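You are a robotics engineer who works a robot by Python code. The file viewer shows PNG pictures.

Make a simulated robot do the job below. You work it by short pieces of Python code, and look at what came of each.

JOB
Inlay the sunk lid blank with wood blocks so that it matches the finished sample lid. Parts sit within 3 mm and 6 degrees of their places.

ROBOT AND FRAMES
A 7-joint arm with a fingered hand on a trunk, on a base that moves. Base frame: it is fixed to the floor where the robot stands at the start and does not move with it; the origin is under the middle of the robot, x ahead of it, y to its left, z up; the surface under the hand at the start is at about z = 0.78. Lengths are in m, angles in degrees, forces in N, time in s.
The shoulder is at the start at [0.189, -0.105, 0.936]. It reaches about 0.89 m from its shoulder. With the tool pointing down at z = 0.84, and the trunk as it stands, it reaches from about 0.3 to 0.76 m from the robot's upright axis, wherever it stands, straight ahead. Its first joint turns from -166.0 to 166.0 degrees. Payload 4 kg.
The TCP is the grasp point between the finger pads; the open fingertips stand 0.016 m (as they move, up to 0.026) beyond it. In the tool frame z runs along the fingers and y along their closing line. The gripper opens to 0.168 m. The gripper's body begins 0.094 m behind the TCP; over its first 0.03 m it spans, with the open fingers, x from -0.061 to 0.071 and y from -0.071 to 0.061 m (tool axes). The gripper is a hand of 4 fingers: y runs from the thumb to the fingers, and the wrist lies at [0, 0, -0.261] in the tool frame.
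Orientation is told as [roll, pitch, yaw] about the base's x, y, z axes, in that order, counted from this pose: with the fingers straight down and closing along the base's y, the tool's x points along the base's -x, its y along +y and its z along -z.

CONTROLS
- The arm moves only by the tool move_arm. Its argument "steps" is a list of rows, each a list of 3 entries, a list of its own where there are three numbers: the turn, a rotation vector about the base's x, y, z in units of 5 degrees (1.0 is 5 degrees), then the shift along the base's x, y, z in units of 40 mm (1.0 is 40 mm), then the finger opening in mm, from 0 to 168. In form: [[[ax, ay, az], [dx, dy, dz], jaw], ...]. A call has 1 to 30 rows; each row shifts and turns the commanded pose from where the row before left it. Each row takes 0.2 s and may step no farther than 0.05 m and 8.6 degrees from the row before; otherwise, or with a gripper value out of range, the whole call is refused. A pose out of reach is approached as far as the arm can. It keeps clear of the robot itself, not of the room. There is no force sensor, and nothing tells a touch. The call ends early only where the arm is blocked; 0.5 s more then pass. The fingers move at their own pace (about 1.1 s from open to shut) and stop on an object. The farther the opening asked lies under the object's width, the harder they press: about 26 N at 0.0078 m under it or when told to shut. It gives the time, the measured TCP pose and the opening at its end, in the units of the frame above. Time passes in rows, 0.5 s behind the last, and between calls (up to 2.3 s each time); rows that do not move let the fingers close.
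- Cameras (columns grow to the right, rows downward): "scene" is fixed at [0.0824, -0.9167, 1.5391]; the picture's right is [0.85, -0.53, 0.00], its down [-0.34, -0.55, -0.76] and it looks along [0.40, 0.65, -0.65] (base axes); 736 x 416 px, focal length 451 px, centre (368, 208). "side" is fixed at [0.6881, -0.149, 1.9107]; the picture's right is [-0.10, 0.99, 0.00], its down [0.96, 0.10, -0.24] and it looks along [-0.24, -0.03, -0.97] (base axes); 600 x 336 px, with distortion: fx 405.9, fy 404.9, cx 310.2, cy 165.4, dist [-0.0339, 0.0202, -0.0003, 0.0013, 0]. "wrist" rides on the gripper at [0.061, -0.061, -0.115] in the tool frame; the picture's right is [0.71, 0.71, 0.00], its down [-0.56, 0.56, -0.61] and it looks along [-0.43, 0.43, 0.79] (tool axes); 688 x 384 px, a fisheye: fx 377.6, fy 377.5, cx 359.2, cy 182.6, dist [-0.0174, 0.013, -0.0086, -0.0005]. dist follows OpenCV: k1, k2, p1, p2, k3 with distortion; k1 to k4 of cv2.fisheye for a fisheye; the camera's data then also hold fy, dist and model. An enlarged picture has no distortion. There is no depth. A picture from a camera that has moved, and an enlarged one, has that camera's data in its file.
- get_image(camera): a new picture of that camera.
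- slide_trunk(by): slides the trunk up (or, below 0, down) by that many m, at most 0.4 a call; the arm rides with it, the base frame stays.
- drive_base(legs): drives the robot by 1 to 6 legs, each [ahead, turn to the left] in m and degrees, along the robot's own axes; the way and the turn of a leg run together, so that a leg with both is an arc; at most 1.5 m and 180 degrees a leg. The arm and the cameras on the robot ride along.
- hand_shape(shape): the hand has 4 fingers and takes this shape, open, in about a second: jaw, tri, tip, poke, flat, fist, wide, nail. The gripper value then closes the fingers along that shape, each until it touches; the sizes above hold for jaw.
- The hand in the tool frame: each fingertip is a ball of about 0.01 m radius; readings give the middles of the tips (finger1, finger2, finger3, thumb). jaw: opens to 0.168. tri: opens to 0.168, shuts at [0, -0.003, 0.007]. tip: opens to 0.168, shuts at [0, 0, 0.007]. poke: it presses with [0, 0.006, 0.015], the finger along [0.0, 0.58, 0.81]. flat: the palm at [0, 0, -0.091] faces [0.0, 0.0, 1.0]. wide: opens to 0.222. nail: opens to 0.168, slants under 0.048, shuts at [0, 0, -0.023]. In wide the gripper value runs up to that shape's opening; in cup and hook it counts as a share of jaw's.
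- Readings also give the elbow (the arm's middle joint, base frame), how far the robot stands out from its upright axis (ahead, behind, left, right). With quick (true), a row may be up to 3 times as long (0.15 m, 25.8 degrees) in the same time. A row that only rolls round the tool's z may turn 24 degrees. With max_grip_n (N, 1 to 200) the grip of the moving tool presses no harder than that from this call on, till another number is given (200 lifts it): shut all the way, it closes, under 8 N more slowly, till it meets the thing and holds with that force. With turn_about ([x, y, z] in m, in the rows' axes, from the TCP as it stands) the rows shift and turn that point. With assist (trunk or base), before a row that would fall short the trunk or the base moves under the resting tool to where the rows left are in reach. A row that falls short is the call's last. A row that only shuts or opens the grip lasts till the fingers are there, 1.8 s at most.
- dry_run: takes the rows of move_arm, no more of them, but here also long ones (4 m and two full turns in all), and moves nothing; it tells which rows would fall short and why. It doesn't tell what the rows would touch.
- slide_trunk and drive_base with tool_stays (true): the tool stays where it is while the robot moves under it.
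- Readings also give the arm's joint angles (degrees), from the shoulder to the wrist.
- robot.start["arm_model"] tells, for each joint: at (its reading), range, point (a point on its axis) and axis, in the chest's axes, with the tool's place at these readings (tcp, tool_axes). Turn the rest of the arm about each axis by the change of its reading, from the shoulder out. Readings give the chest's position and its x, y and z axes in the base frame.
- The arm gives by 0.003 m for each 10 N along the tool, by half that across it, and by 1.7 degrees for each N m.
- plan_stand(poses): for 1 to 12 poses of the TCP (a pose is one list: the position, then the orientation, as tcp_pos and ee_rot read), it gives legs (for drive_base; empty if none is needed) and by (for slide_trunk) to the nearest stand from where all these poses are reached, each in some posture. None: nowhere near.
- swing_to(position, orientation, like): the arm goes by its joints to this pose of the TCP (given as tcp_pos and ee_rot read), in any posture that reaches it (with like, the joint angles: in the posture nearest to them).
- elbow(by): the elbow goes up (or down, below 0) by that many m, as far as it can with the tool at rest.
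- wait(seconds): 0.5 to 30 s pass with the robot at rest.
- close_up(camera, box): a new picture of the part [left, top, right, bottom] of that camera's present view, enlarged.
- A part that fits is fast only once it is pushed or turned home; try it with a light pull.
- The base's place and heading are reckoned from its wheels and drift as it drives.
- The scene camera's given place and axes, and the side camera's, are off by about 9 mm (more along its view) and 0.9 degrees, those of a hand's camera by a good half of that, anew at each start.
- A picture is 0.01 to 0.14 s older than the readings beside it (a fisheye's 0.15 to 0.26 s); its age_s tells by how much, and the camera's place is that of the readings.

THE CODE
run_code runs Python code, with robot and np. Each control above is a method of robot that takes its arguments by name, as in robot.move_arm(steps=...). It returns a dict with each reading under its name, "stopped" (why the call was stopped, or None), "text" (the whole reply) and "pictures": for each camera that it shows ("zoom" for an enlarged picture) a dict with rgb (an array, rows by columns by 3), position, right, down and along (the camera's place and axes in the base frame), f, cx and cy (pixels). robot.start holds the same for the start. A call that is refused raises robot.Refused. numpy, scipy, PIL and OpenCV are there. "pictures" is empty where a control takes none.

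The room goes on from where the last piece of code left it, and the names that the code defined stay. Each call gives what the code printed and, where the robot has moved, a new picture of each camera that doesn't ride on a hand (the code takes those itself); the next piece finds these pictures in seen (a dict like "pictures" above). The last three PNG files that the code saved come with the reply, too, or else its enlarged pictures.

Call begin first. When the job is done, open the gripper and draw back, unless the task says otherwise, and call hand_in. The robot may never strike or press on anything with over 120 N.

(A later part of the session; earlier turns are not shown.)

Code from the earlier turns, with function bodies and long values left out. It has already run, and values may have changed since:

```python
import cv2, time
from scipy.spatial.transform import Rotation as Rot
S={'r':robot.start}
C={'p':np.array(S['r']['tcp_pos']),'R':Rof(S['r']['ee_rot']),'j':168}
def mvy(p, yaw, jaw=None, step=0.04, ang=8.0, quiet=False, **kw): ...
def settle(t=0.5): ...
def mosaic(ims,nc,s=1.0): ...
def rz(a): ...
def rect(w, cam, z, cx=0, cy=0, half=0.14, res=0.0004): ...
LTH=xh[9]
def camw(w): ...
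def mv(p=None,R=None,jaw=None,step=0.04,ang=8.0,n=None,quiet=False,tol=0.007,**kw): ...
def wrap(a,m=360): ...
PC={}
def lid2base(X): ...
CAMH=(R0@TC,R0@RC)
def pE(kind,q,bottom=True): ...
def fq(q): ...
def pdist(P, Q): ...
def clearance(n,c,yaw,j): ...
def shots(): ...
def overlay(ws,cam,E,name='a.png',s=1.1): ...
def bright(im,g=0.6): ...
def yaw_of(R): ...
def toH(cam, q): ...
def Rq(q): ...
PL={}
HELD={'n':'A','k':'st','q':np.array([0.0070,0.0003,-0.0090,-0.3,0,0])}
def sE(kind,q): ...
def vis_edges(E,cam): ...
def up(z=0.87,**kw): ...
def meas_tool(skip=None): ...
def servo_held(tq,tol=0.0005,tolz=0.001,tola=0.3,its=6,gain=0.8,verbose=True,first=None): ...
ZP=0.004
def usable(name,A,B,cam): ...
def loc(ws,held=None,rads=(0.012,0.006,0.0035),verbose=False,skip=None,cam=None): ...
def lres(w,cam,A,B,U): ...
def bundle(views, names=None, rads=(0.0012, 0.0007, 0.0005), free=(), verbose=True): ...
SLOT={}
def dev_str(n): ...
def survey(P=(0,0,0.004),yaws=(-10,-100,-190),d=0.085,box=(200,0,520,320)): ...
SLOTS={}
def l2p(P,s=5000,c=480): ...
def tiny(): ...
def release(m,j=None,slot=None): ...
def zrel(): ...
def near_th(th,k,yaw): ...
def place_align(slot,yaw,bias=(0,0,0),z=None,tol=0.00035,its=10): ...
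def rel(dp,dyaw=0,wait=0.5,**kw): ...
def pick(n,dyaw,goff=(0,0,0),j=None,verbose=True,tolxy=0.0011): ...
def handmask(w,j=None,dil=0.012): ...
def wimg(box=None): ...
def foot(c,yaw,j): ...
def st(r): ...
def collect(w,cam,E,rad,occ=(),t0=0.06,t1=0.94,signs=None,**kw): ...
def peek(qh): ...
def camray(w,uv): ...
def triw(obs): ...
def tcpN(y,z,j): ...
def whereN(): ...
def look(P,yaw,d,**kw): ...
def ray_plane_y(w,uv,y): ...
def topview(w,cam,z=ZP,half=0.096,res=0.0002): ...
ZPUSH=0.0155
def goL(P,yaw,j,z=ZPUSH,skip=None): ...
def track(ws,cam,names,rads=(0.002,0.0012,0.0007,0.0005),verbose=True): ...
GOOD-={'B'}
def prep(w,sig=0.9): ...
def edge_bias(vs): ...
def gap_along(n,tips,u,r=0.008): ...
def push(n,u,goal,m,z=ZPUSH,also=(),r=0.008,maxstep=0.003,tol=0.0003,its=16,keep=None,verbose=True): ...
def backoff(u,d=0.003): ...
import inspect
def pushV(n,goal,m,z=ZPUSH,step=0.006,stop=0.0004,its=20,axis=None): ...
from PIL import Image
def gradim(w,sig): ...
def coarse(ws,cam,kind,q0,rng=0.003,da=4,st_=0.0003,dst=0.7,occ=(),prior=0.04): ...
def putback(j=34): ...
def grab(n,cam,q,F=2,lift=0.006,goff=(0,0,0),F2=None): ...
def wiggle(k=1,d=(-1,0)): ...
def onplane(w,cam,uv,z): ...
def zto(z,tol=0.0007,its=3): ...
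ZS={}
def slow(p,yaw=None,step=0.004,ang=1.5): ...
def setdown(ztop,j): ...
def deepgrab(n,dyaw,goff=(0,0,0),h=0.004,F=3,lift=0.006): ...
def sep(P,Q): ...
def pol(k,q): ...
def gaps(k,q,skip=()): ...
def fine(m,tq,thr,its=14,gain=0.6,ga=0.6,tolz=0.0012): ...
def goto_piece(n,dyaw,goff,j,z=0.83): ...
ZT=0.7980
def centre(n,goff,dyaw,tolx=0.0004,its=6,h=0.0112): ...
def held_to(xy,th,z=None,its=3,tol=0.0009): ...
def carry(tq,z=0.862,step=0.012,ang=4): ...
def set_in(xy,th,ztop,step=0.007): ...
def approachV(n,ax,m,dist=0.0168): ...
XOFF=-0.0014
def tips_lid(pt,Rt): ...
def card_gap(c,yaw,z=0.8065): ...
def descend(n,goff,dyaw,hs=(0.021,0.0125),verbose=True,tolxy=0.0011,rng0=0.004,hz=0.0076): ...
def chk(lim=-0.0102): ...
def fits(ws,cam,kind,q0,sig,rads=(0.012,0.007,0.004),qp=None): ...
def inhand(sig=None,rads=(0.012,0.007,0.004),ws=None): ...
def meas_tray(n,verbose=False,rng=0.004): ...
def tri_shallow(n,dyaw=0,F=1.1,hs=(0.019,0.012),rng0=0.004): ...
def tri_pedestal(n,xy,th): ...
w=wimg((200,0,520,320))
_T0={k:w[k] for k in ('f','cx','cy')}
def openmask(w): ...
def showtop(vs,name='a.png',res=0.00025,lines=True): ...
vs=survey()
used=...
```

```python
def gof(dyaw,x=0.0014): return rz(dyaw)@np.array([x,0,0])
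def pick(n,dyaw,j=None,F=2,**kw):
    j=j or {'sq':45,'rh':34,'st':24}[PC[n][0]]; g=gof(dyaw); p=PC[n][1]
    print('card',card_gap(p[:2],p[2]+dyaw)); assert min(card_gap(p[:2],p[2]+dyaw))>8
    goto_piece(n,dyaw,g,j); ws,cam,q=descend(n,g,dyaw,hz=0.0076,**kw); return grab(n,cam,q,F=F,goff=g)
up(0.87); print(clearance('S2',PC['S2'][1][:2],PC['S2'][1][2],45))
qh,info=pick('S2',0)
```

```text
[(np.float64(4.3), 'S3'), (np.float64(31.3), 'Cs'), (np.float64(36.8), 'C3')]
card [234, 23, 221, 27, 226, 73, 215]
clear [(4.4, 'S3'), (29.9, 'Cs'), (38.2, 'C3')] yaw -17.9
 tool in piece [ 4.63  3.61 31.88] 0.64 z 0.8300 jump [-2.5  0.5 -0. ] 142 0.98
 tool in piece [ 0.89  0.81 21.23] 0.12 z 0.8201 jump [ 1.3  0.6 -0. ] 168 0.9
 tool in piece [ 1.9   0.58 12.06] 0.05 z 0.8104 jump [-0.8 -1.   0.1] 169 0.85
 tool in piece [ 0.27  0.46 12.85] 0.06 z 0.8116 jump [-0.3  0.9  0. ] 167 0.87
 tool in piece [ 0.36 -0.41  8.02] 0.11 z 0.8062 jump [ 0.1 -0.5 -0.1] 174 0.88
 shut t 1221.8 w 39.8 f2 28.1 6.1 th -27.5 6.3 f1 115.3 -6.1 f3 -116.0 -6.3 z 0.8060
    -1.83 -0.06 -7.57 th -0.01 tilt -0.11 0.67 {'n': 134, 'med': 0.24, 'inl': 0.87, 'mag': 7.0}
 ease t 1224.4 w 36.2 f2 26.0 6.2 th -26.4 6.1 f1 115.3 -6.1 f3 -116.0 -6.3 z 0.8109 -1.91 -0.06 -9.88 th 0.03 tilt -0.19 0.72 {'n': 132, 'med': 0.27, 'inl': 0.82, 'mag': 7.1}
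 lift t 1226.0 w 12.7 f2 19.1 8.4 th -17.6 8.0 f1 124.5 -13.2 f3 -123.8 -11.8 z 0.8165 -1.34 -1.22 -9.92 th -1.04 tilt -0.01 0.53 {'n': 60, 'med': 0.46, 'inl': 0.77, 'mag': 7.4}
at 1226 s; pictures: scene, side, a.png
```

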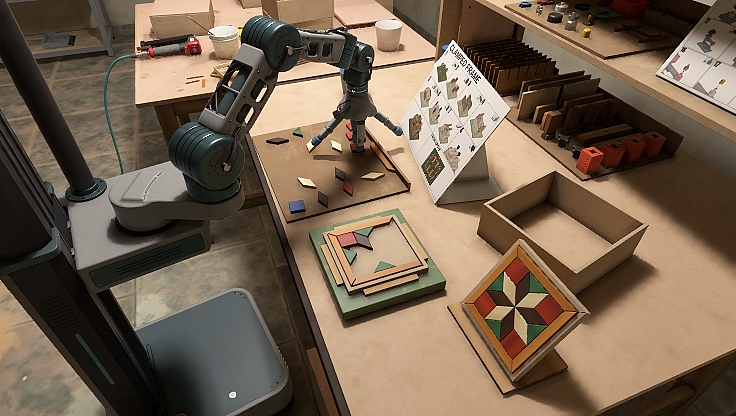

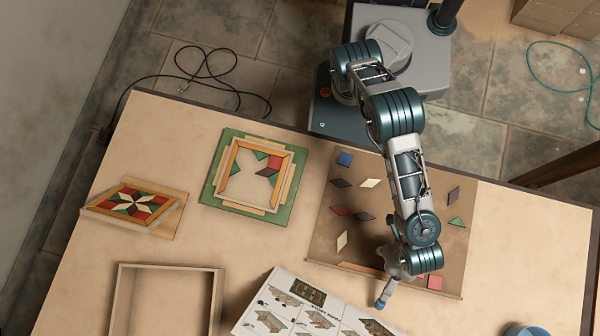

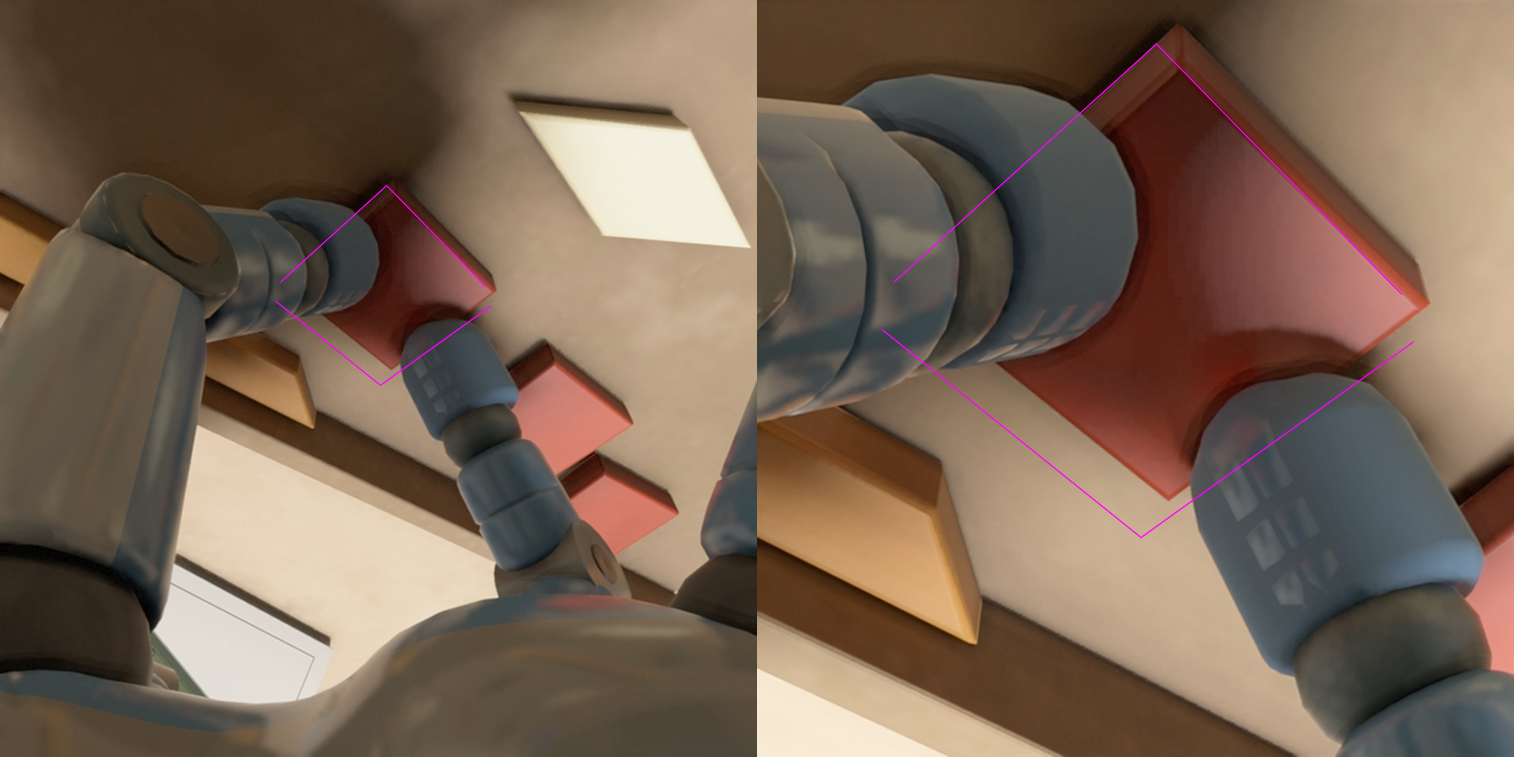

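```python
SPAN={'sq':0.0263,'rh':0.0210,'st':0.0156,'tr':0.0212}
def span(): f=np.array(S['r']['fingertips']); return (f[1,1]-f[3,1])/2
def grab(n,cam,q,F=2,lift=0.006,goff=(0,0,0),F2=None):
    HELD.clear(); HELD.update(n=n,k=PC[n][0],q=toH(cam,q)); k=HELD['k']
    r=mv(jaw=0,n=1,quiet=True,max_grip_n=F); settle(1.0); print(' shut',st(S['r']))
    for i in range(4):
        if span()<SPAN[k]+0.0006: break
        dx=rz(C['yaw'])@np.array([0.002,0,0]); rel(dx+[0,0,0.0003],step=0.001,wait=0); rel(-dx,step=0.001); print(' seat',st(S['r']))
    f=np.array(S['r']['fingertips']); g=rz(HELD['q'][3])@np.array(goff); HELD['q'][1]=(f[1,1]+f[3,1])/2-g[1]; HELD['q'][2]=-0.0089
    ws=shots(); best=None
    for da in (0,-2,2):
        q0=HELD['q'].copy(); q0[3]+=da; qh,info=fits(ws,CAMH,k,q0,(.002,.002,.001,3,.015,.015),rads=(0.014,0.009,0.006,0.004))
        if best is None or info['n']*info['inl']>best[1]['n']*best[1]['inl']: best=(qh,info)
    qh,info=best; HELD['q']=qh; print('   ',fq(qh),info)
    rel([0,0,0.0026],step=0.00025); chk()
    rel([0,0,lift],step=0.002); ws=chk(); overlay(ws,CAMH,vis_edges(sE(k,HELD['q']),CAMH))
    return HELD['q'],info
def retry(n,dyaw,j,F=2):
    HELD.clear(); rel([0,0,max(0.002,0.8185-C['p'][2])],step=0.002); mv(jaw=j,n=1,quiet=True); settle(); g=gof(dyaw)
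    ws,cam,q=descend(n,g,dyaw,hs=(0.0125,),hz=0.0095); ws,cam,q=centre(n,g,dyaw,h=0.0086,tolx=0.0012,its=5); return grab(n,cam,q,F=F,goff=g)
def centre(n,goff,dyaw,tolx=0.0004,its=6,h=0.0112):
    goff=np.array(goff,float)
    for i in range(its):
        ws,cam,q,pt,Rt,info=meas_tray(n,rng=0.0018); PC[n][1]=np.array([q[0],q[1],q[3]]); e=rz(q[3]).T@(pt-q[:3])-goff; ea=wrap(q[3]+dyaw-yaw_of(Rt),180); eh=rz(dyaw).T@e
        print(' tool in piece',(e*1000).round(2),round(ea,2),'z %.4f'%pt[2],info['n'],info['inl'])
        if info['inl']<0.5: overlay(ws,cam,vis_edges(sE(PC[n][0],q),cam)); raise RuntimeError('poor fit')
        if (abs(eh[0])<tolx and abs(eh[1])<0.0012 and e[2]<h+0.0006) or i==its-1: break
        d=rz(dyaw)@(-eh*[0.7,0.5,0]); d[2]=(h-e[2])*0.7 if abs(h-e[2])>0.0005 else 0; rel(rz(q[3])@d,ea if abs(ea)>0.5 else 0,step=0.002)
    return ws,cam,q
def pick(n,dyaw,j=None,F=2,**kw):
    j=j or {'sq':45,'rh':34,'st':24}[PC[n][0]]; g=gof(dyaw); p=PC[n][1]
    print('card',card_gap(p[:2],p[2]+dyaw)); assert min(card_gap(p[:2],p[2]+dyaw))>8
    goto_piece(n,dyaw,g,j); ws,cam,q=descend(n,g,dyaw,hz=0.0095,**kw); ws,cam,q=centre(n,g,dyaw,h=0.0086,tolx=0.0012,its=5); return grab(n,cam,q,F=F,goff=g)
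qh,info=retry('S2',0,45)
```

```text
tool in piece [ 1.35 -0.61 21.2 ] 0.4 z 0.8194 jump [-0.5 -1.2 -0.2] 172 0.91
 tool in piece [ 0.46 -0.31 12.88] -0.2 z 0.8108 jump [ 0.6 -0.4  0. ] 171 0.89
 tool in piece [ 0.61 -0.14  9.66] -0.18 z 0.8080 jump [-1.6  0.3 -0. ] 178 0.87
 tool in piece [ 0.59 -0.15  9.68] 0.18 z 0.8080 178 0.88
 tool in piece [-0.35  0.02  8.58] 0.19 z 0.8065 178 0.88
 shut t 1234.5 w 33.6 f2 26.3 7.0 th -27.0 7.8 f1 120.3 -9.3 f3 -119.6 -8.0 z 0.8064
    -1.04 -0.57 -8.63 th 0.29 tilt -0.25 0.66 {'n': 132, 'med': 0.25, 'inl': 0.86, 'mag': 7.1}
   t 1237.5 w 33.3 f2 26.3 7.0 th -27.0 7.8 f1 120.3 -9.3 f3 -119.6 -8.0 z 0.8090 -0.98 -0.62 -8.91 th 0.24 tilt -0.04 0.79 133 0.92
   t 1238.9 w 33.3 f2 26.3 7.0 th -27.0 7.8 f1 120.3 -9.3 f3 -119.6 -8.0 z 0.8140 -1.00 -0.63 -8.91 th 0.17 tilt 0.01 0.75 133 0.96
at 1239 s; pictures: scene, side, a.png
```

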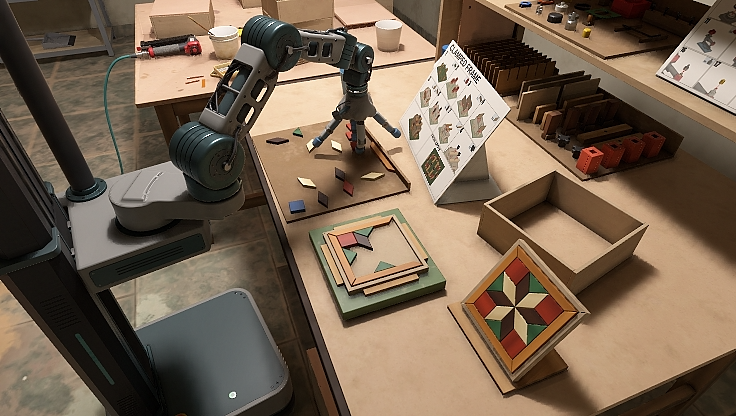

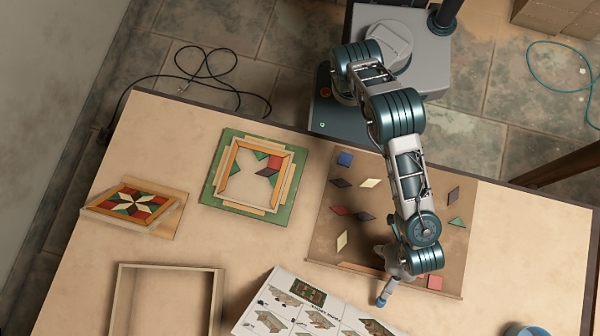

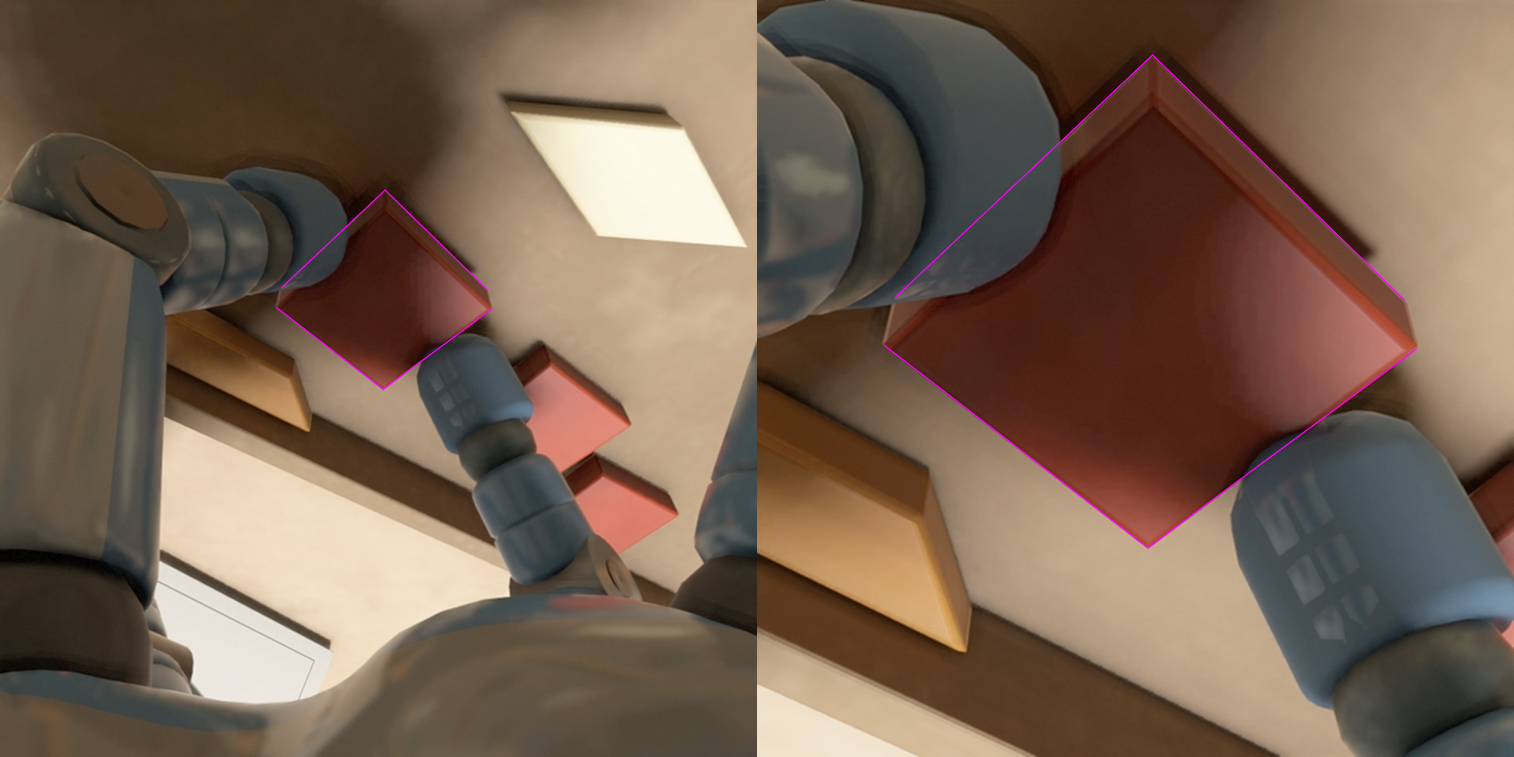

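```python
def place(slot,yaw,bias=(0,0,0),thr=0.9,z=None,step=0.008,go=True):
    k=HELD['k']; s=SLOTS[slot][1]; th=near_th(s[2]+bias[2],k,yaw); z=z or max(zrel(),0.0155); xy=s[:2]+np.array(bias[:2])/1000
    carry([xy[0],xy[1],z+0.007,th],step=step,ang=3)
    m,ok=servo_held([xy[0],xy[1],z+0.003,th],tol=0.0012,tolz=0.0015,tola=0.6,its=2)
    m,ok=servo_held([xy[0],xy[1],z,th],tol=0.0005,tolz=0.001,tola=0.4,its=3,first=m,gain=0.7)
    m,ok=fine(m,[xy[0],xy[1],z,th],thr,its=8); print('ok',ok,loc.info)
    if ok and go:
        n=HELD['n']; release(m,slot=slot); ZS.pop(n,None); print(gaps(k,PL[n][1],skip=(n,)))
    return m
m=place('sq2',-10,bias=(1.0,1.2,0),thr=1.0)
```

```text
t 1240.3 w 33.3 f2 26.3 7.0 th -27.0 7.8 f1 120.3 -9.3 f3 -119.6 -8.0 z 0.8230 -0.93 -0.57 -9.09 th 0.09 tilt 0.14 0.62 133 0.97
   t 1248.0 w 33.3 f2 26.3 7.0 th -27.0 7.8 f1 120.3 -9.3 f3 -119.6 -8.0 z 0.8214 -0.97 -0.52 -9.18 th 0.10 tilt 0.20 -0.03 134 0.86
   t 1251.8 w 33.3 f2 26.3 7.0 th -27.0 7.8 f1 120.3 -9.3 f3 -119.6 -8.0 z 0.8596 -0.79 -0.17 -9.72 th -0.18 tilt -0.20 -0.58 134 0.95
yaw -9.9 t 1261.5 w 31.5 f2 23.2 5.7 th -23.3 5.8 f1 120.3 -9.3 f3 -119.6 -8.0 z 0.8628 [83.9, -52.2, 20.0, 103.4, 0.2, 56.6, -112.4]
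-0.49 -1.09 -9.79 th -0.93 tilt -0.18 -0.61 {'n': 53, 'med': 1.05, 'inl': 0.34, 'mag': 3.4} t 1263.3 w 0.2 f2 9.0 7.9 th -7.3 7.9 f1 116.7 -6.5 f3 -118.7 -7.7 z 0.8533
Traceback (most recent call last):
  File "code140", line 10, in <module>
    m=place('sq2',-10,bias=(1.0,1.2,0),thr=1.0)
  File "code140", line 4, in place
    m,ok=servo_held([xy[0],xy[1],z+0.003,th],tol=0.0012,tolz=0.0015,tola=0.6,its=2)
         ~~~~~~~~~~^^^^^^^^^^^^^^^^^^^^^^^^^^^^^^^^^^^^^^^^^^^^^^^^^^^^^^^^^^^^^^^^
  File "code42", line 15, in servo_held
    ws,cam,q=first if (i==0 and first) else meas_held(verbose); e=tq[:3]-q[:3]; ea=wrap(tq[3]-q[3])
                                            ~~~~~~~~~^^^^^^^^^
  File "code42", line 5, in meas_held
    overlay(ws,CAMH,vis_edges(sE(k,qh),CAMH)); print(fq(qh),info,st(S['r'])); raise RuntimeError('hold doubtful')
                                                                              ^^^^^^^^^^^^^^^^^^^^^^^^^^^^^^^^^^^
RuntimeError: hold doubtful
at 1264 s; pictures: scene, side, a.png
```

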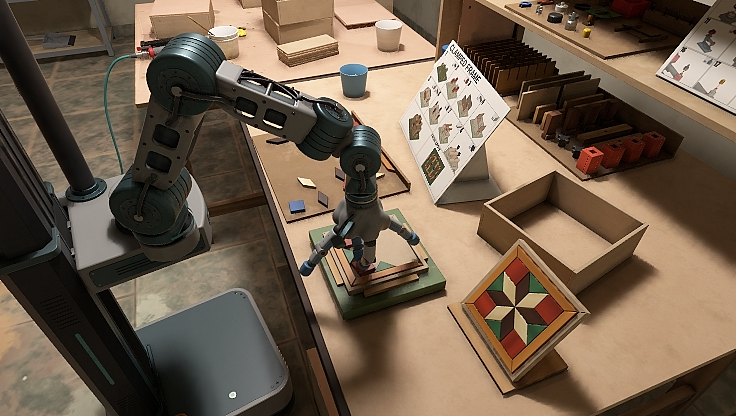

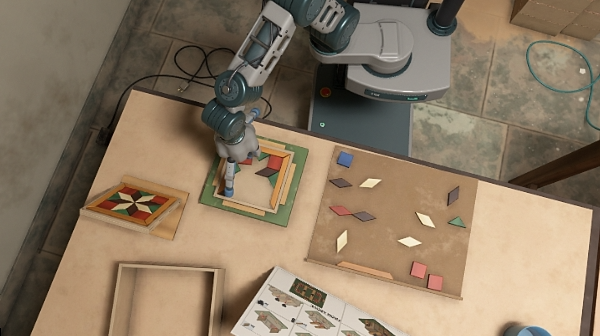

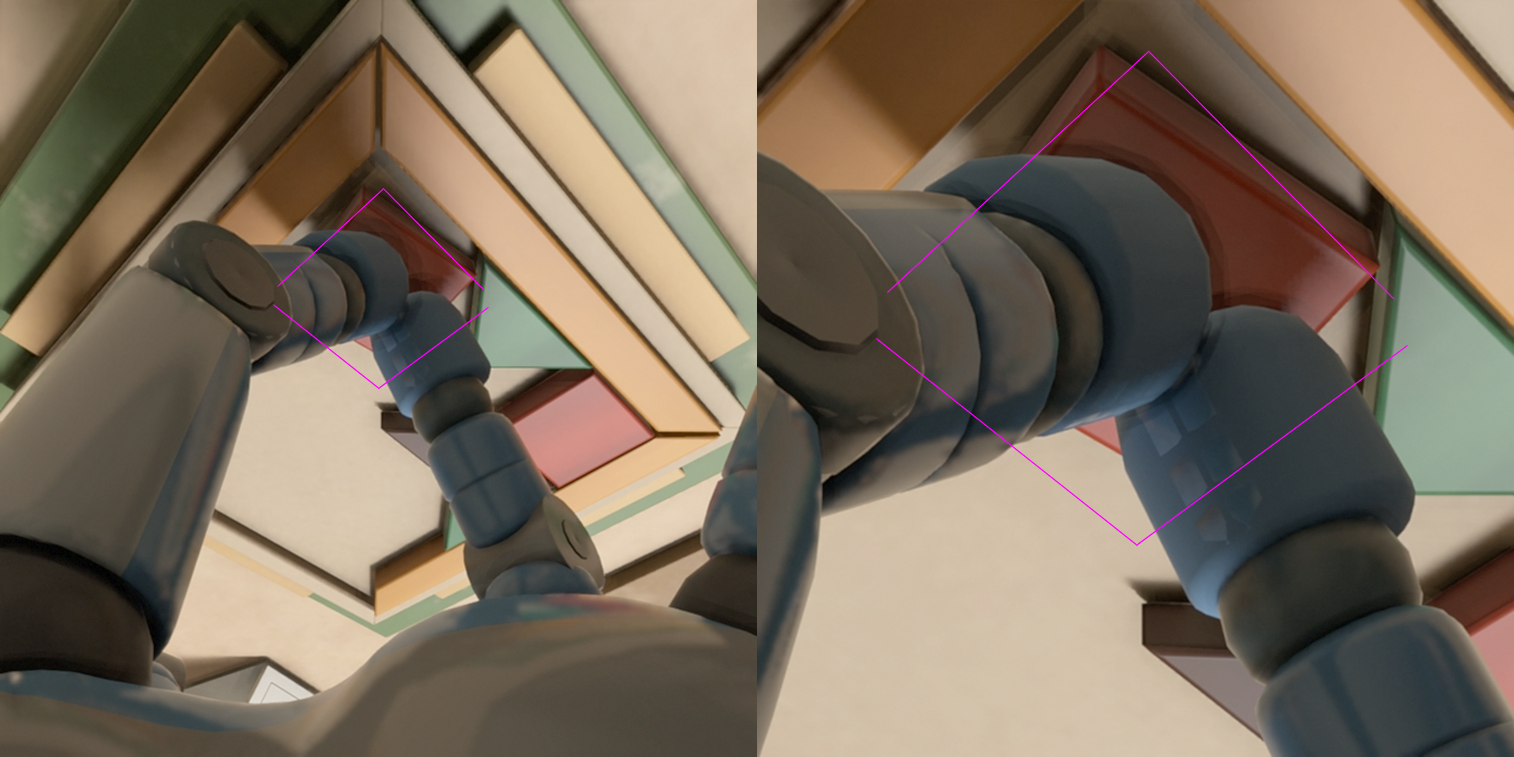

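```python
HELD.clear(); PC.pop('S2'); up(0.875); vs=survey(P=(-0.015,-0.015,0.004)); showtop(vs,res=0.0003)
```

```text
at 1275 s; pictures: scene, side, a.png
```

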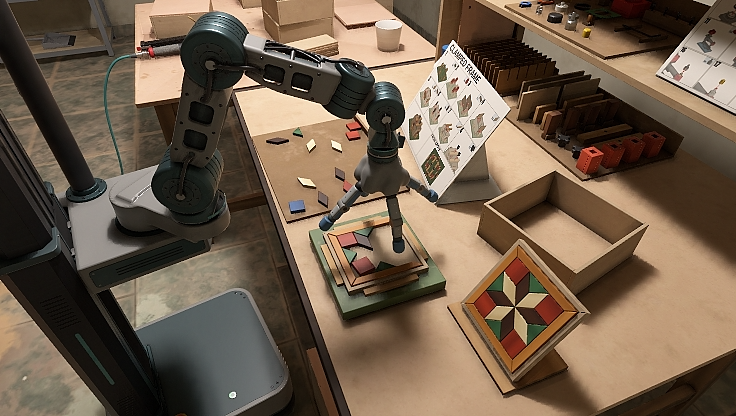

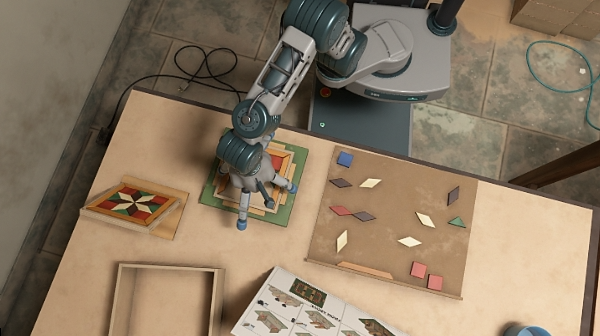

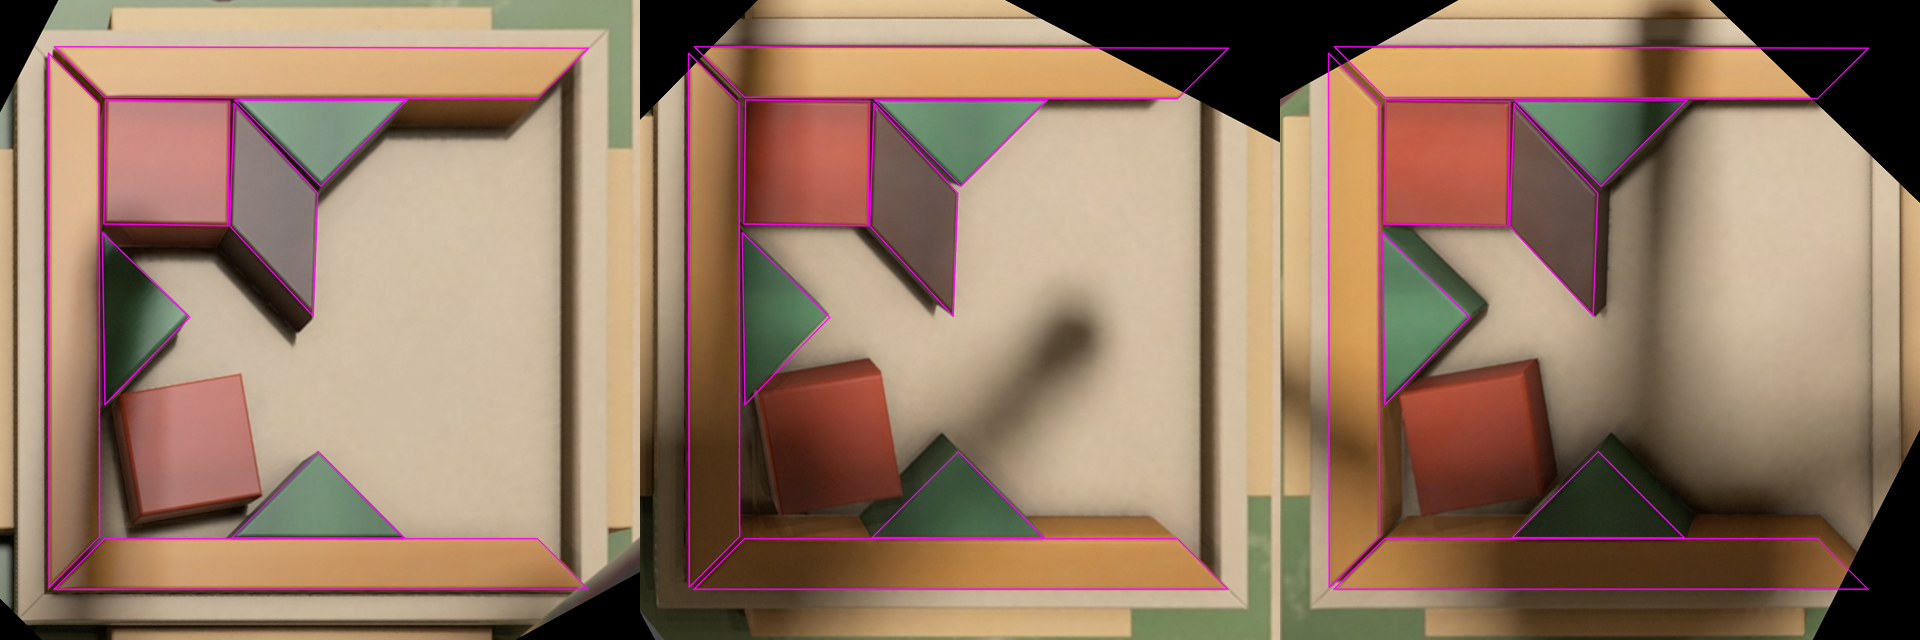

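```python
PL['S2']=['sq',np.array([-0.0387,-0.0375,ZP,9.7,0,0])]; SLOT['S2']=SLOTS['sq2'][1]
bundle(vs,rads=(0.002,0.001,0.0007,0.0005))
def tipclear(P,yaw_l,j,skip=()):
    R=rz(yaw_l)[:2,:2]; out=[]
    for s_ in (1,-1):
        t=np.array(P[:2])+R@np.array([XOFF,s_*(j/2000+0.0093)])
        out+= [(round(float(pdist(t[None],pol(k,q))[0])*1000,1),n) for n,(k,q) in PL.items() if n not in skip]
    return sorted(out)[:4]
q=PL['S2'][1]; cn=pol('sq',q)[np.argmax(pol('sq',q).sum(1))]; dd=np.array([np.cos(np.radians(q[3]+45)),np.sin(np.radians(q[3]+45))])
P=cn+dd*(0.0124-0.0108+0.0028-XOFF); print(cn,P,tipclear(P,q[3]+45-5,3))
m=goL(P,LTH+q[3]+40,3,skip='S2'); track(m[0],m[1],['S2'])
def pushC(n,vi,goal,m,step=0.003,its=12,tol=0.0005,z=ZPUSH):
    # steer vertex vi of piece n, cradled between the tips, to goal
    was=set(GOOD); GOOD.discard(n); ws,cam,pt,Rt=m; k=PL[n][0]; g=np.array(goal); u0=None
    for i in range(its):
        e=g-pol(k,PL[n][1])[vi]; L=np.linalg.norm(e); u0=e/L if u0 is None else u0
        if e@u0<tol: break
        u_=np.r_[e/L if L>0.002 else u0,0]; gp=max(gap_along(n,tips_lid(pt,Rt),u_,0.0088),0); gp=gp if gp<0.01 else 0
        p0=pt.copy(); rel(rz(LTH)@(u_*(min(step,0.7*L+0.0002)+gp*0.8)+[0,0,0.5*(z-pt[2])]),step=0.002); ws,cam,pt,Rt=meas_tool()
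        PL[n][1][:3]+=u_*max((pt-p0)@u_-gp,0); track(ws,cam,[n],verbose=False)
        print(' tool',(pt*1000).round(1),'vertex',(pol(k,PL[n][1])[vi]*1000).round(1),dev_str(n),gaps(k,PL[n][1],skip=(n,))[:3])
    GOOD.update(was); return ws,cam,pt,Rt
vi=int(np.argmax(pol('sq',q).sum(1)))
m=pushC('S2',vi,(-0.0265,-0.0255),m,its=5); overlay(m[0],m[1],pE('sq',PL['S2'][1],False))
```

```text
A -73.81 -0.18 4.00 th -90.05 tilt 0.00 0.00 n 190 med 0.39 inl 0.82 | off -0.52 -0.18 (0.55) -0.05 deg
B -0.06 74.23 4.00 th 179.88 tilt 0.00 0.00 n 157 med 0.28 inl 0.97 | off -0.06 0.93 (0.94) -0.12 deg
S1 -45.92 47.26 4.00 th -0.73 tilt 0.00 0.00 n 168 med 0.31 inl 0.79 | off 0.25 1.08 (1.11) -0.73 deg
T1 0.30 57.40 4.00 th 179.95 tilt 0.00 0.00 n 127 med 0.11 inl 1.00 | off 0.30 1.22 (1.26) -0.05 deg
D4 -13.95 33.14 4.00 th 110.38 tilt 0.00 0.00 n 196 med 0.21 inl 0.87 | off -0.42 0.49 (0.65) -2.12 deg
Ds 0.52 -73.19 4.00 th -0.01 tilt 0.00 0.00 n 212 med 0.15 inl 0.93 | off 0.52 0.10 (0.53) -0.01 deg
T2 -0.48 -56.72 4.00 th 0.04 tilt 0.00 0.00 n 173 med 0.19 inl 0.87 | off -0.48 -0.53 (0.72) 0.04 deg
T3 -56.63 1.14 4.00 th -89.11 tilt 0.00 0.00 n 147 med 0.16 inl 0.94 | off -0.45 1.14 (1.22) 0.89 deg
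S2 -38.79 -37.49 4.00 th 9.86 tilt 0.00 0.00 n 282 med 0.16 inl 0.99 | off 7.38 8.68 (11.39) 9.86 deg
[-0.02363265 -0.01594954] [-0.02029461 -0.01120639] [(10.0, 'S2'), (11.5, 'S2'), (12.0, 'T3'), (23.2, 'D4')]
at [-20.24 -11.65  15.26] {'n': 545, 'med': 0.26, 'inl': 0.86, 'dx': array([-0.64, -0.81,  1.  ,  1.19, -0.39, -0.41])}
S2 -39.78 -37.66 4.00 th 11.23 tilt 0.00 0.00 n 81 med 0.18 inl 0.95 | off 6.40 8.51 (10.64) 11.23 deg
 tool [-21.8 -13.6  15.4] vertex [-25.3 -18.8] | off 6.04 5.63 (8.26) 10.64 deg [(1.42, 'T2'), (2.72, 'T3'), (3.33, 'Ds')]
 tool [-22.2 -17.3  16.2] vertex [-27.6 -22.4] | off 3.08 2.42 (3.92) 8.98 deg [(0.56, 'Ds'), (1.11, 'T2'), (1.87, 'A')]
 tool [-22.1 -19.4  15.4] vertex [-27.7 -24.4] | off 1.88 1.34 (2.31) 5.96 deg [(0.32, 'Ds'), (1.02, 'T2'), (1.52, 'A')]
 tool [-21.5 -21.4  15.5] vertex [-27.8 -25.8] | off 1.37 0.24 (1.39) 4.71 deg [(-0.42, 'Ds'), (0.54, 'T2'), (1.38, 'A')]
at 1308 s; pictures: scene, side, a.png
```

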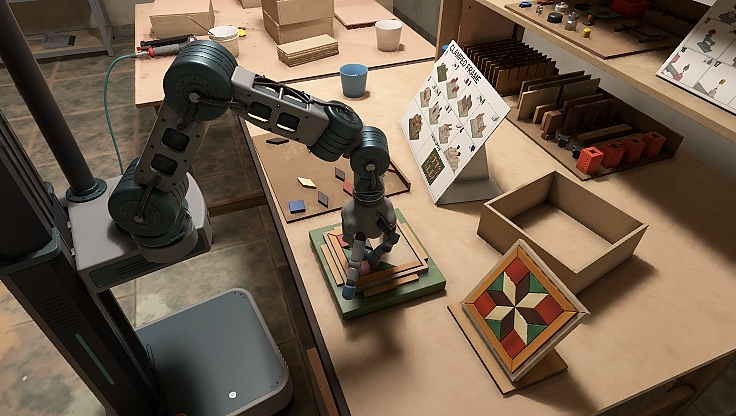

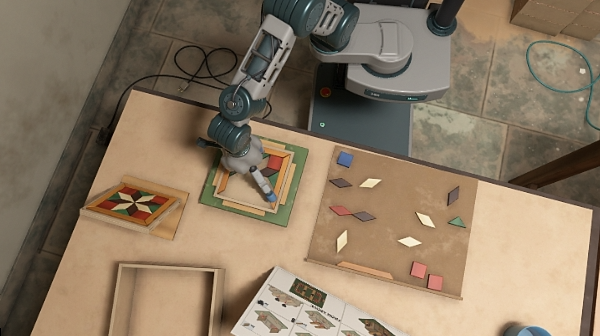

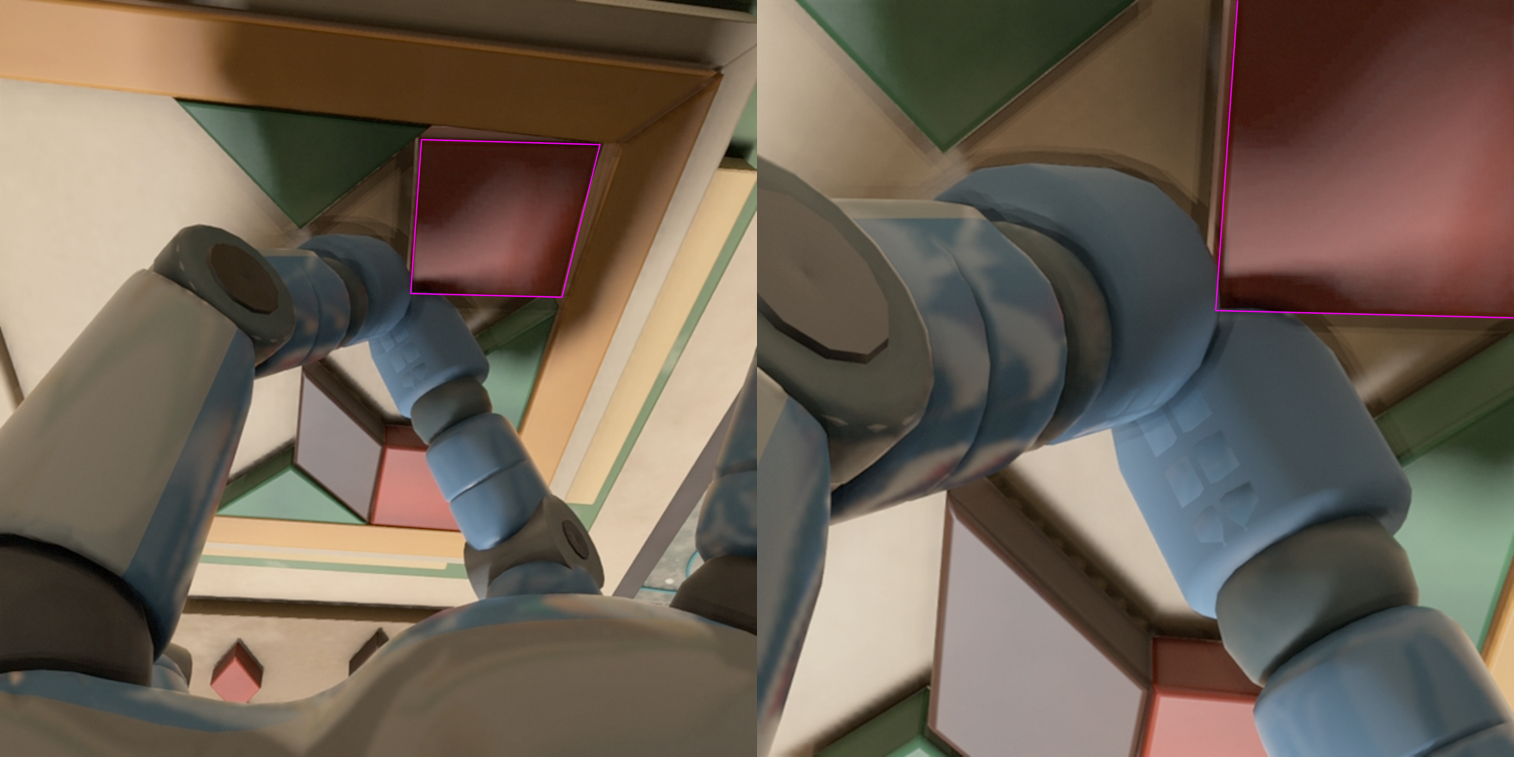

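```python
m=pushC('S2',vi,(-0.0284,-0.0284),m,step=0.0012,its=6,tol=0.0004); overlay(m[0],m[1],pE('sq',PL['S2'][1],False)); backoff((-0.6,-0.8),0.002); GOOD.add('S2')
```

```text
tool [-22.4 -22.   15.1] vertex [-28.3 -26.9] | off -0.21 0.12 (0.25) 1.66 deg [(0.41, 'Ds'), (0.72, 'A'), (1.51, 'T2')]
 tool [-22.5 -22.   15.1] vertex [-28.3 -26.9] | off -0.22 0.10 (0.24) 1.62 deg [(0.4, 'Ds'), (0.73, 'A'), (1.5, 'T2')]
 tool [-22.8 -22.9  14.9] vertex [-28.1 -27.5] | off -0.41 -0.16 (0.44) 0.51 deg [(0.49, 'Ds'), (0.9, 'A'), (1.47, 'T2')]
 tool [-22.1 -24.1  15. ] vertex [-28. -28.] | off -0.46 -0.48 (0.67) 0.06 deg [(0.31, 'Ds'), (0.99, 'A'), (1.68, 'T2')]
 tool [-22.5 -24.7  16.2] vertex [-28.6 -28. ] | off -1.09 -0.42 (1.17) -0.04 deg [(0.38, 'Ds'), (0.39, 'A'), (2.34, 'T2')]
time_s: 1322.5
tcp_pos: [0.4265, -0.3534, 0.839]
ee_rot: [0.1, -0.2, 41.0]
gripper_width: 0.0
shape: tip
fingertips: [[0.1217, -0.0006, -0.0098], [-0.0004, 0.0077, 0.0082], [-0.1201, 0.0005, -0.0084], [0.0002, -0.0068, 0.0073]]
joint angles: [85.3, -56.9, 25.6, 99.6, -0.4, 54.8, -159.0]
elbow: [0.2, -0.234, 1.2348]
joints allow a turn about the tool's z of: [350.0, -10.0]
trunk travel left (down, up): [-0.5, 0.09]
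robot x, y, heading: [-0.0009, 0.0004, -0.1]
stands out: [0.533, 0.255, 0.267, 0.471]
chest position: [0.0004, 0.0007, 1.0149]
chest axes: [[1.0, -0.0001, 0.0], [0.0001, 1.0, 0.0001], [0.0, -0.0001, 1.0]]
Traceback (most recent call last):
  File "code67", line 34, in backoff
    u=np.r_[np.array(u[:2],float),0]; u/=np.linalg.norm(u); rel(rz(LTH)@(-u*d+[0,0,0.001]),step=0.002,wait=0); rel([0,0,0.012],step=0.004,wait=0); up()
                                                            ~~~^^^^^^^^^^^^^^^^^^^^^^^^^^^^^^^^^^^^^^^^^^^^^^
  File "code50", line 5, in rel
    r=mvy(C['p']+np.array(dp),C['yaw']+dyaw,**kw)
  File "code8", line 9, in mvy
    r=mv(p0+(p-p0)*i/k,Ryaw(y0+(yaw-y0)*i/k),jaw,step,ang,quiet=quiet,**kw); C['yaw']=y0+(yaw-y0)*i/k
  File "code16", line 30, in mv
    print(r['text']); raise RuntimeError('off aim %s'%e)
                      ^^^^^^^^^^^^^^^^^^^^^^^^^^^^^^^^^^
RuntimeError: off aim [ 0.00273251  0.00642203 -0.00061546]
at 1323 s; pictures: scene, side, a.png
```

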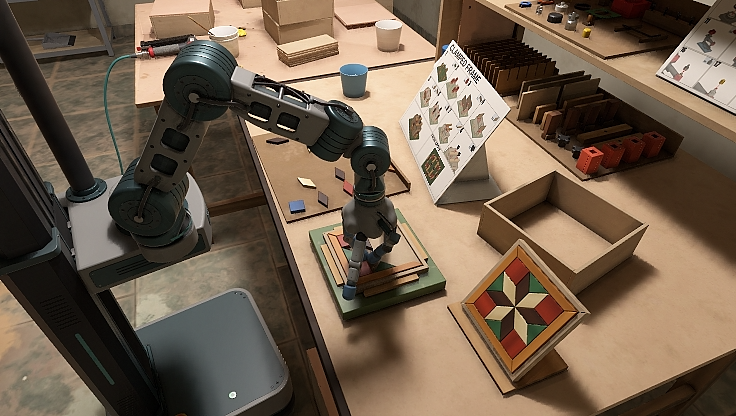

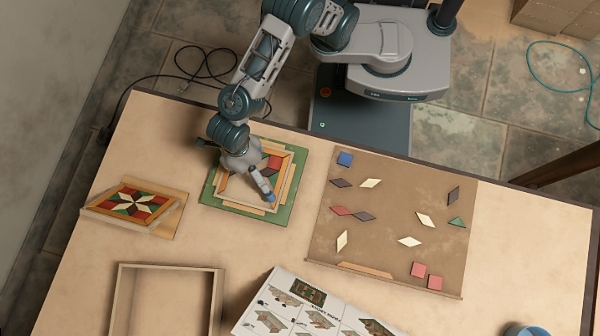

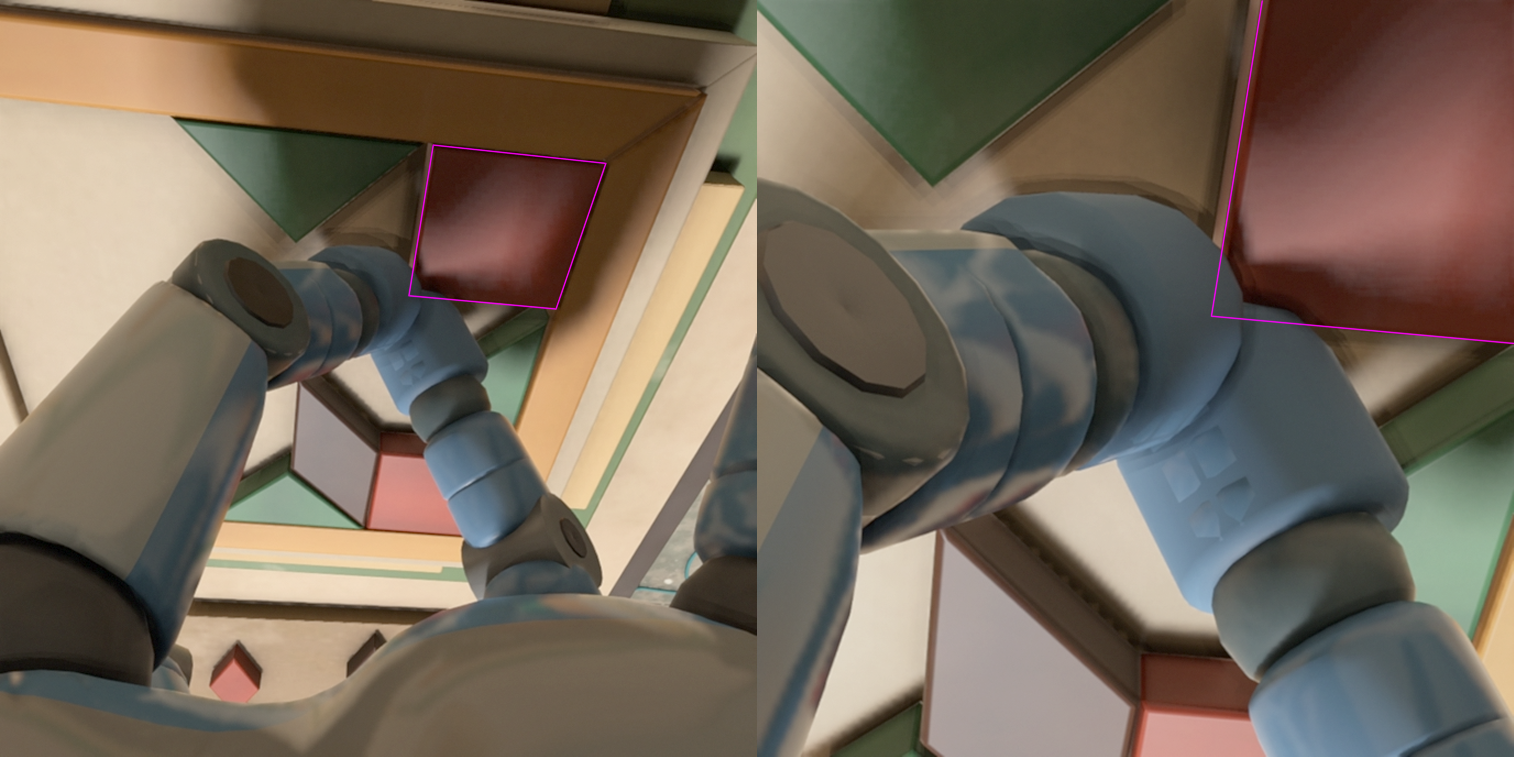

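```python
print(C['p'],S['r']['tcp_pos'])
rel([0.0035,0.0085,0.0],step=0.003,tol=0.02); print(C['p'],S['r']['tcp_pos'])
rel([0,0,0.012],step=0.004,wait=0); up(0.875); GOOD.add('S2')
vs=survey(); print(loc.info); bundle(vs,rads=(0.0015,0.001,0.0007,0.0005)); showtop(vs,res=0.0003)
for w,cam_,_ in vs:
    cb=camw(w); print((lid2base(cam_[0])-cb[0]).round(4)*1000, Rot.from_matrix(rz(LTH)@cam_[1]@cb[1].T).as_rotvec(degrees=True).round(2))
```

```text
[ 0.42376749 -0.35982203  0.83961546] [0.4265, -0.3534, 0.839]
[ 0.42726749 -0.35132203  0.83961546] [0.43, -0.3465, 0.8401]
{'n': 775, 'med': 0.29, 'inl': 0.87, 'dx': array([-0.83,  0.83,  0.37,  0.23,  0.53,  0.45])}
A -73.86 -0.19 4.00 th -90.05 tilt 0.00 0.00 n 166 med 0.18 inl 0.99 | off -0.57 -0.19 (0.60) -0.05 deg
B 0.23 74.14 4.00 th 179.88 tilt 0.00 0.00 n 181 med 0.25 inl 0.97 | off 0.23 0.84 (0.87) -0.12 deg
S1 -45.97 47.12 4.00 th -0.78 tilt 0.00 0.00 n 199 med 0.20 inl 0.85 | off 0.20 0.95 (0.97) -0.78 deg
T1 0.23 57.30 4.00 th 179.94 tilt 0.00 0.00 n 135 med 0.11 inl 1.00 | off 0.23 1.12 (1.14) -0.06 deg
D4 -13.95 33.13 4.00 th 110.35 tilt 0.00 0.00 n 170 med 0.24 inl 0.93 | off -0.42 0.48 (0.64) -2.15 deg
Ds 0.23 -73.30 4.00 th 0.03 tilt 0.00 0.00 n 188 med 0.14 inl 0.99 | off 0.23 -0.00 (0.23) 0.03 deg
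T2 -0.48 -56.81 4.00 th -0.12 tilt 0.00 0.00 n 195 med 0.25 inl 0.95 | off -0.48 -0.63 (0.80) -0.12 deg
T3 -56.63 1.17 4.00 th -89.33 tilt 0.00 0.00 n 168 med 0.19 inl 0.82 | off -0.45 1.17 (1.25) 0.67 deg
S2 -47.43 -46.78 4.00 th -0.13 tilt 0.00 0.00 n 214 med 0.24 inl 0.86 | off -1.25 -0.61 (1.39) -0.13 deg
[ 0.8  0.3 -0.1] [ 0.   -0.07 -0.05]
[-0.7 -0.5 -0.3] [ 0.07 -0.04  0.03]
[-1.5  0.3  0.3] [-0.07 -0.09  0.02]
at 1338 s; pictures: scene, side, a.png
```

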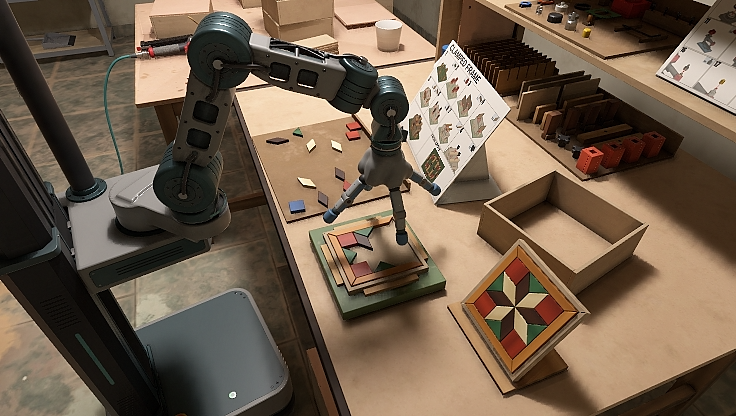

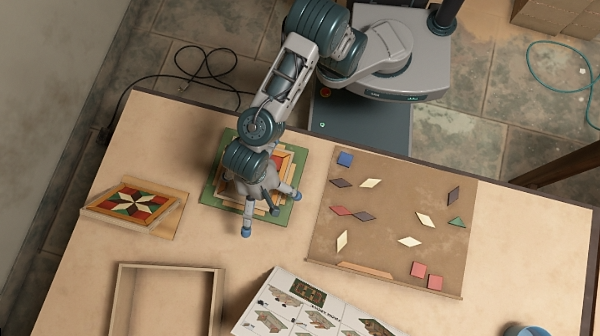

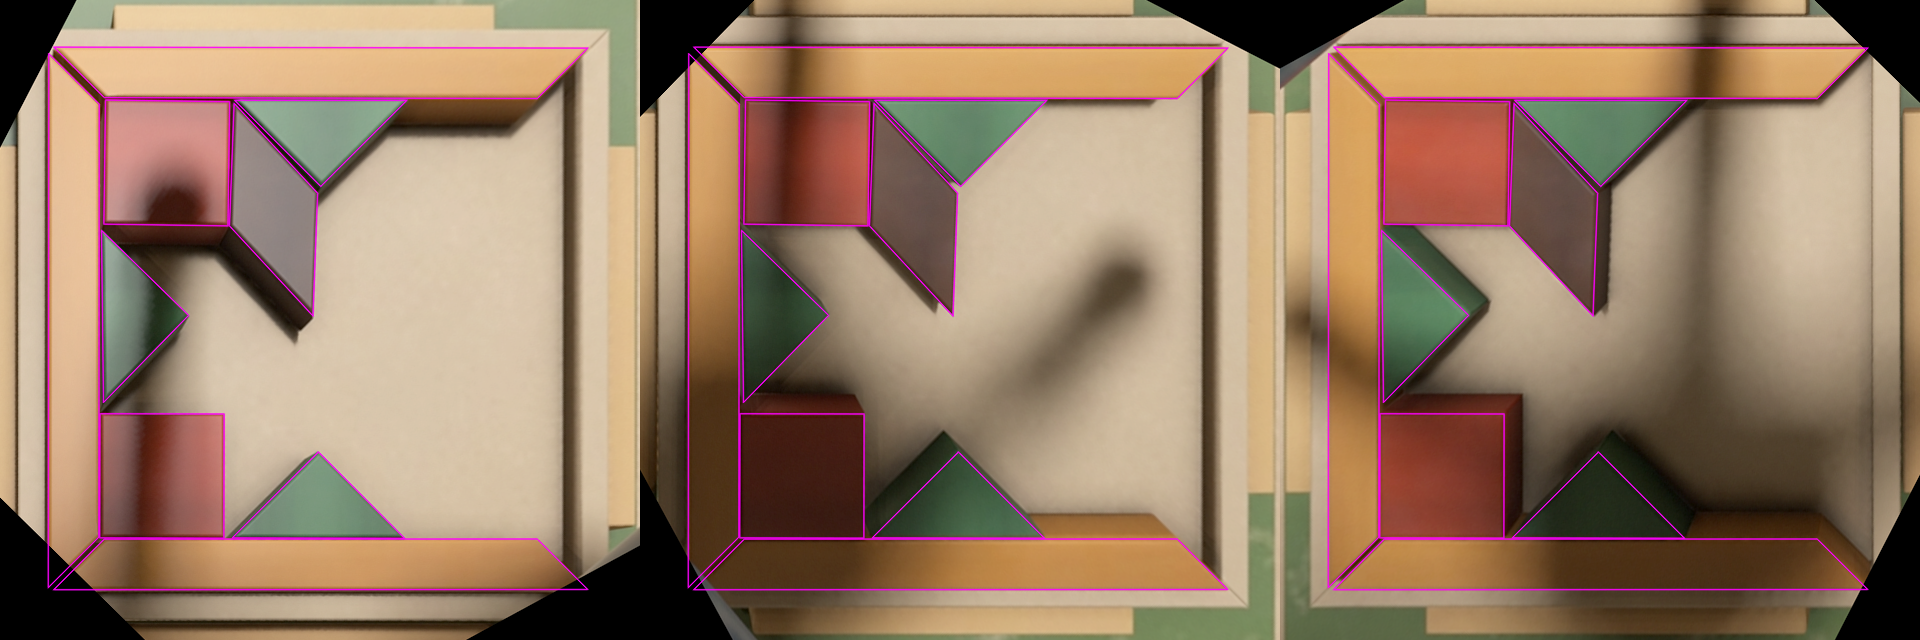

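```python
mvy([0.50,-0.05,0.89],-98.5,jaw=168,quiet=True,tol=0.01)
look([0.665,-0.03,ZT],-98.5,0.10,jaw=168,quiet=True); w=wimg([170,0,550,380]); cam=camw(w)
p=PC['Cs'][1]; q,sc=coarse([w],cam,'st',[p[0],p[1],ZT,p[2],0,0],rng=0.004,da=1,st_=0.0005,dst=0.25); q,info=fits([w],cam,'st',q,[.003,.003,.0003,2,1e-4,1e-4],rads=(0.006,0.004)); print(fq(q),info)
Image.fromarray(bright(rect(w,cam,0.8105,0.66,-0.03,0.15,0.0003),0.75)).save('b.png'); overlay([w],cam,vis_edges(sE('st',q),cam))
```

```text
677.36 -5.04 798.39 th 81.41 tilt 0.00 0.00 {'n': 116, 'med': 0.19, 'inl': 0.97, 'mag': 14.1}
at 1342 s; pictures: scene, side, b.png, a.png
```

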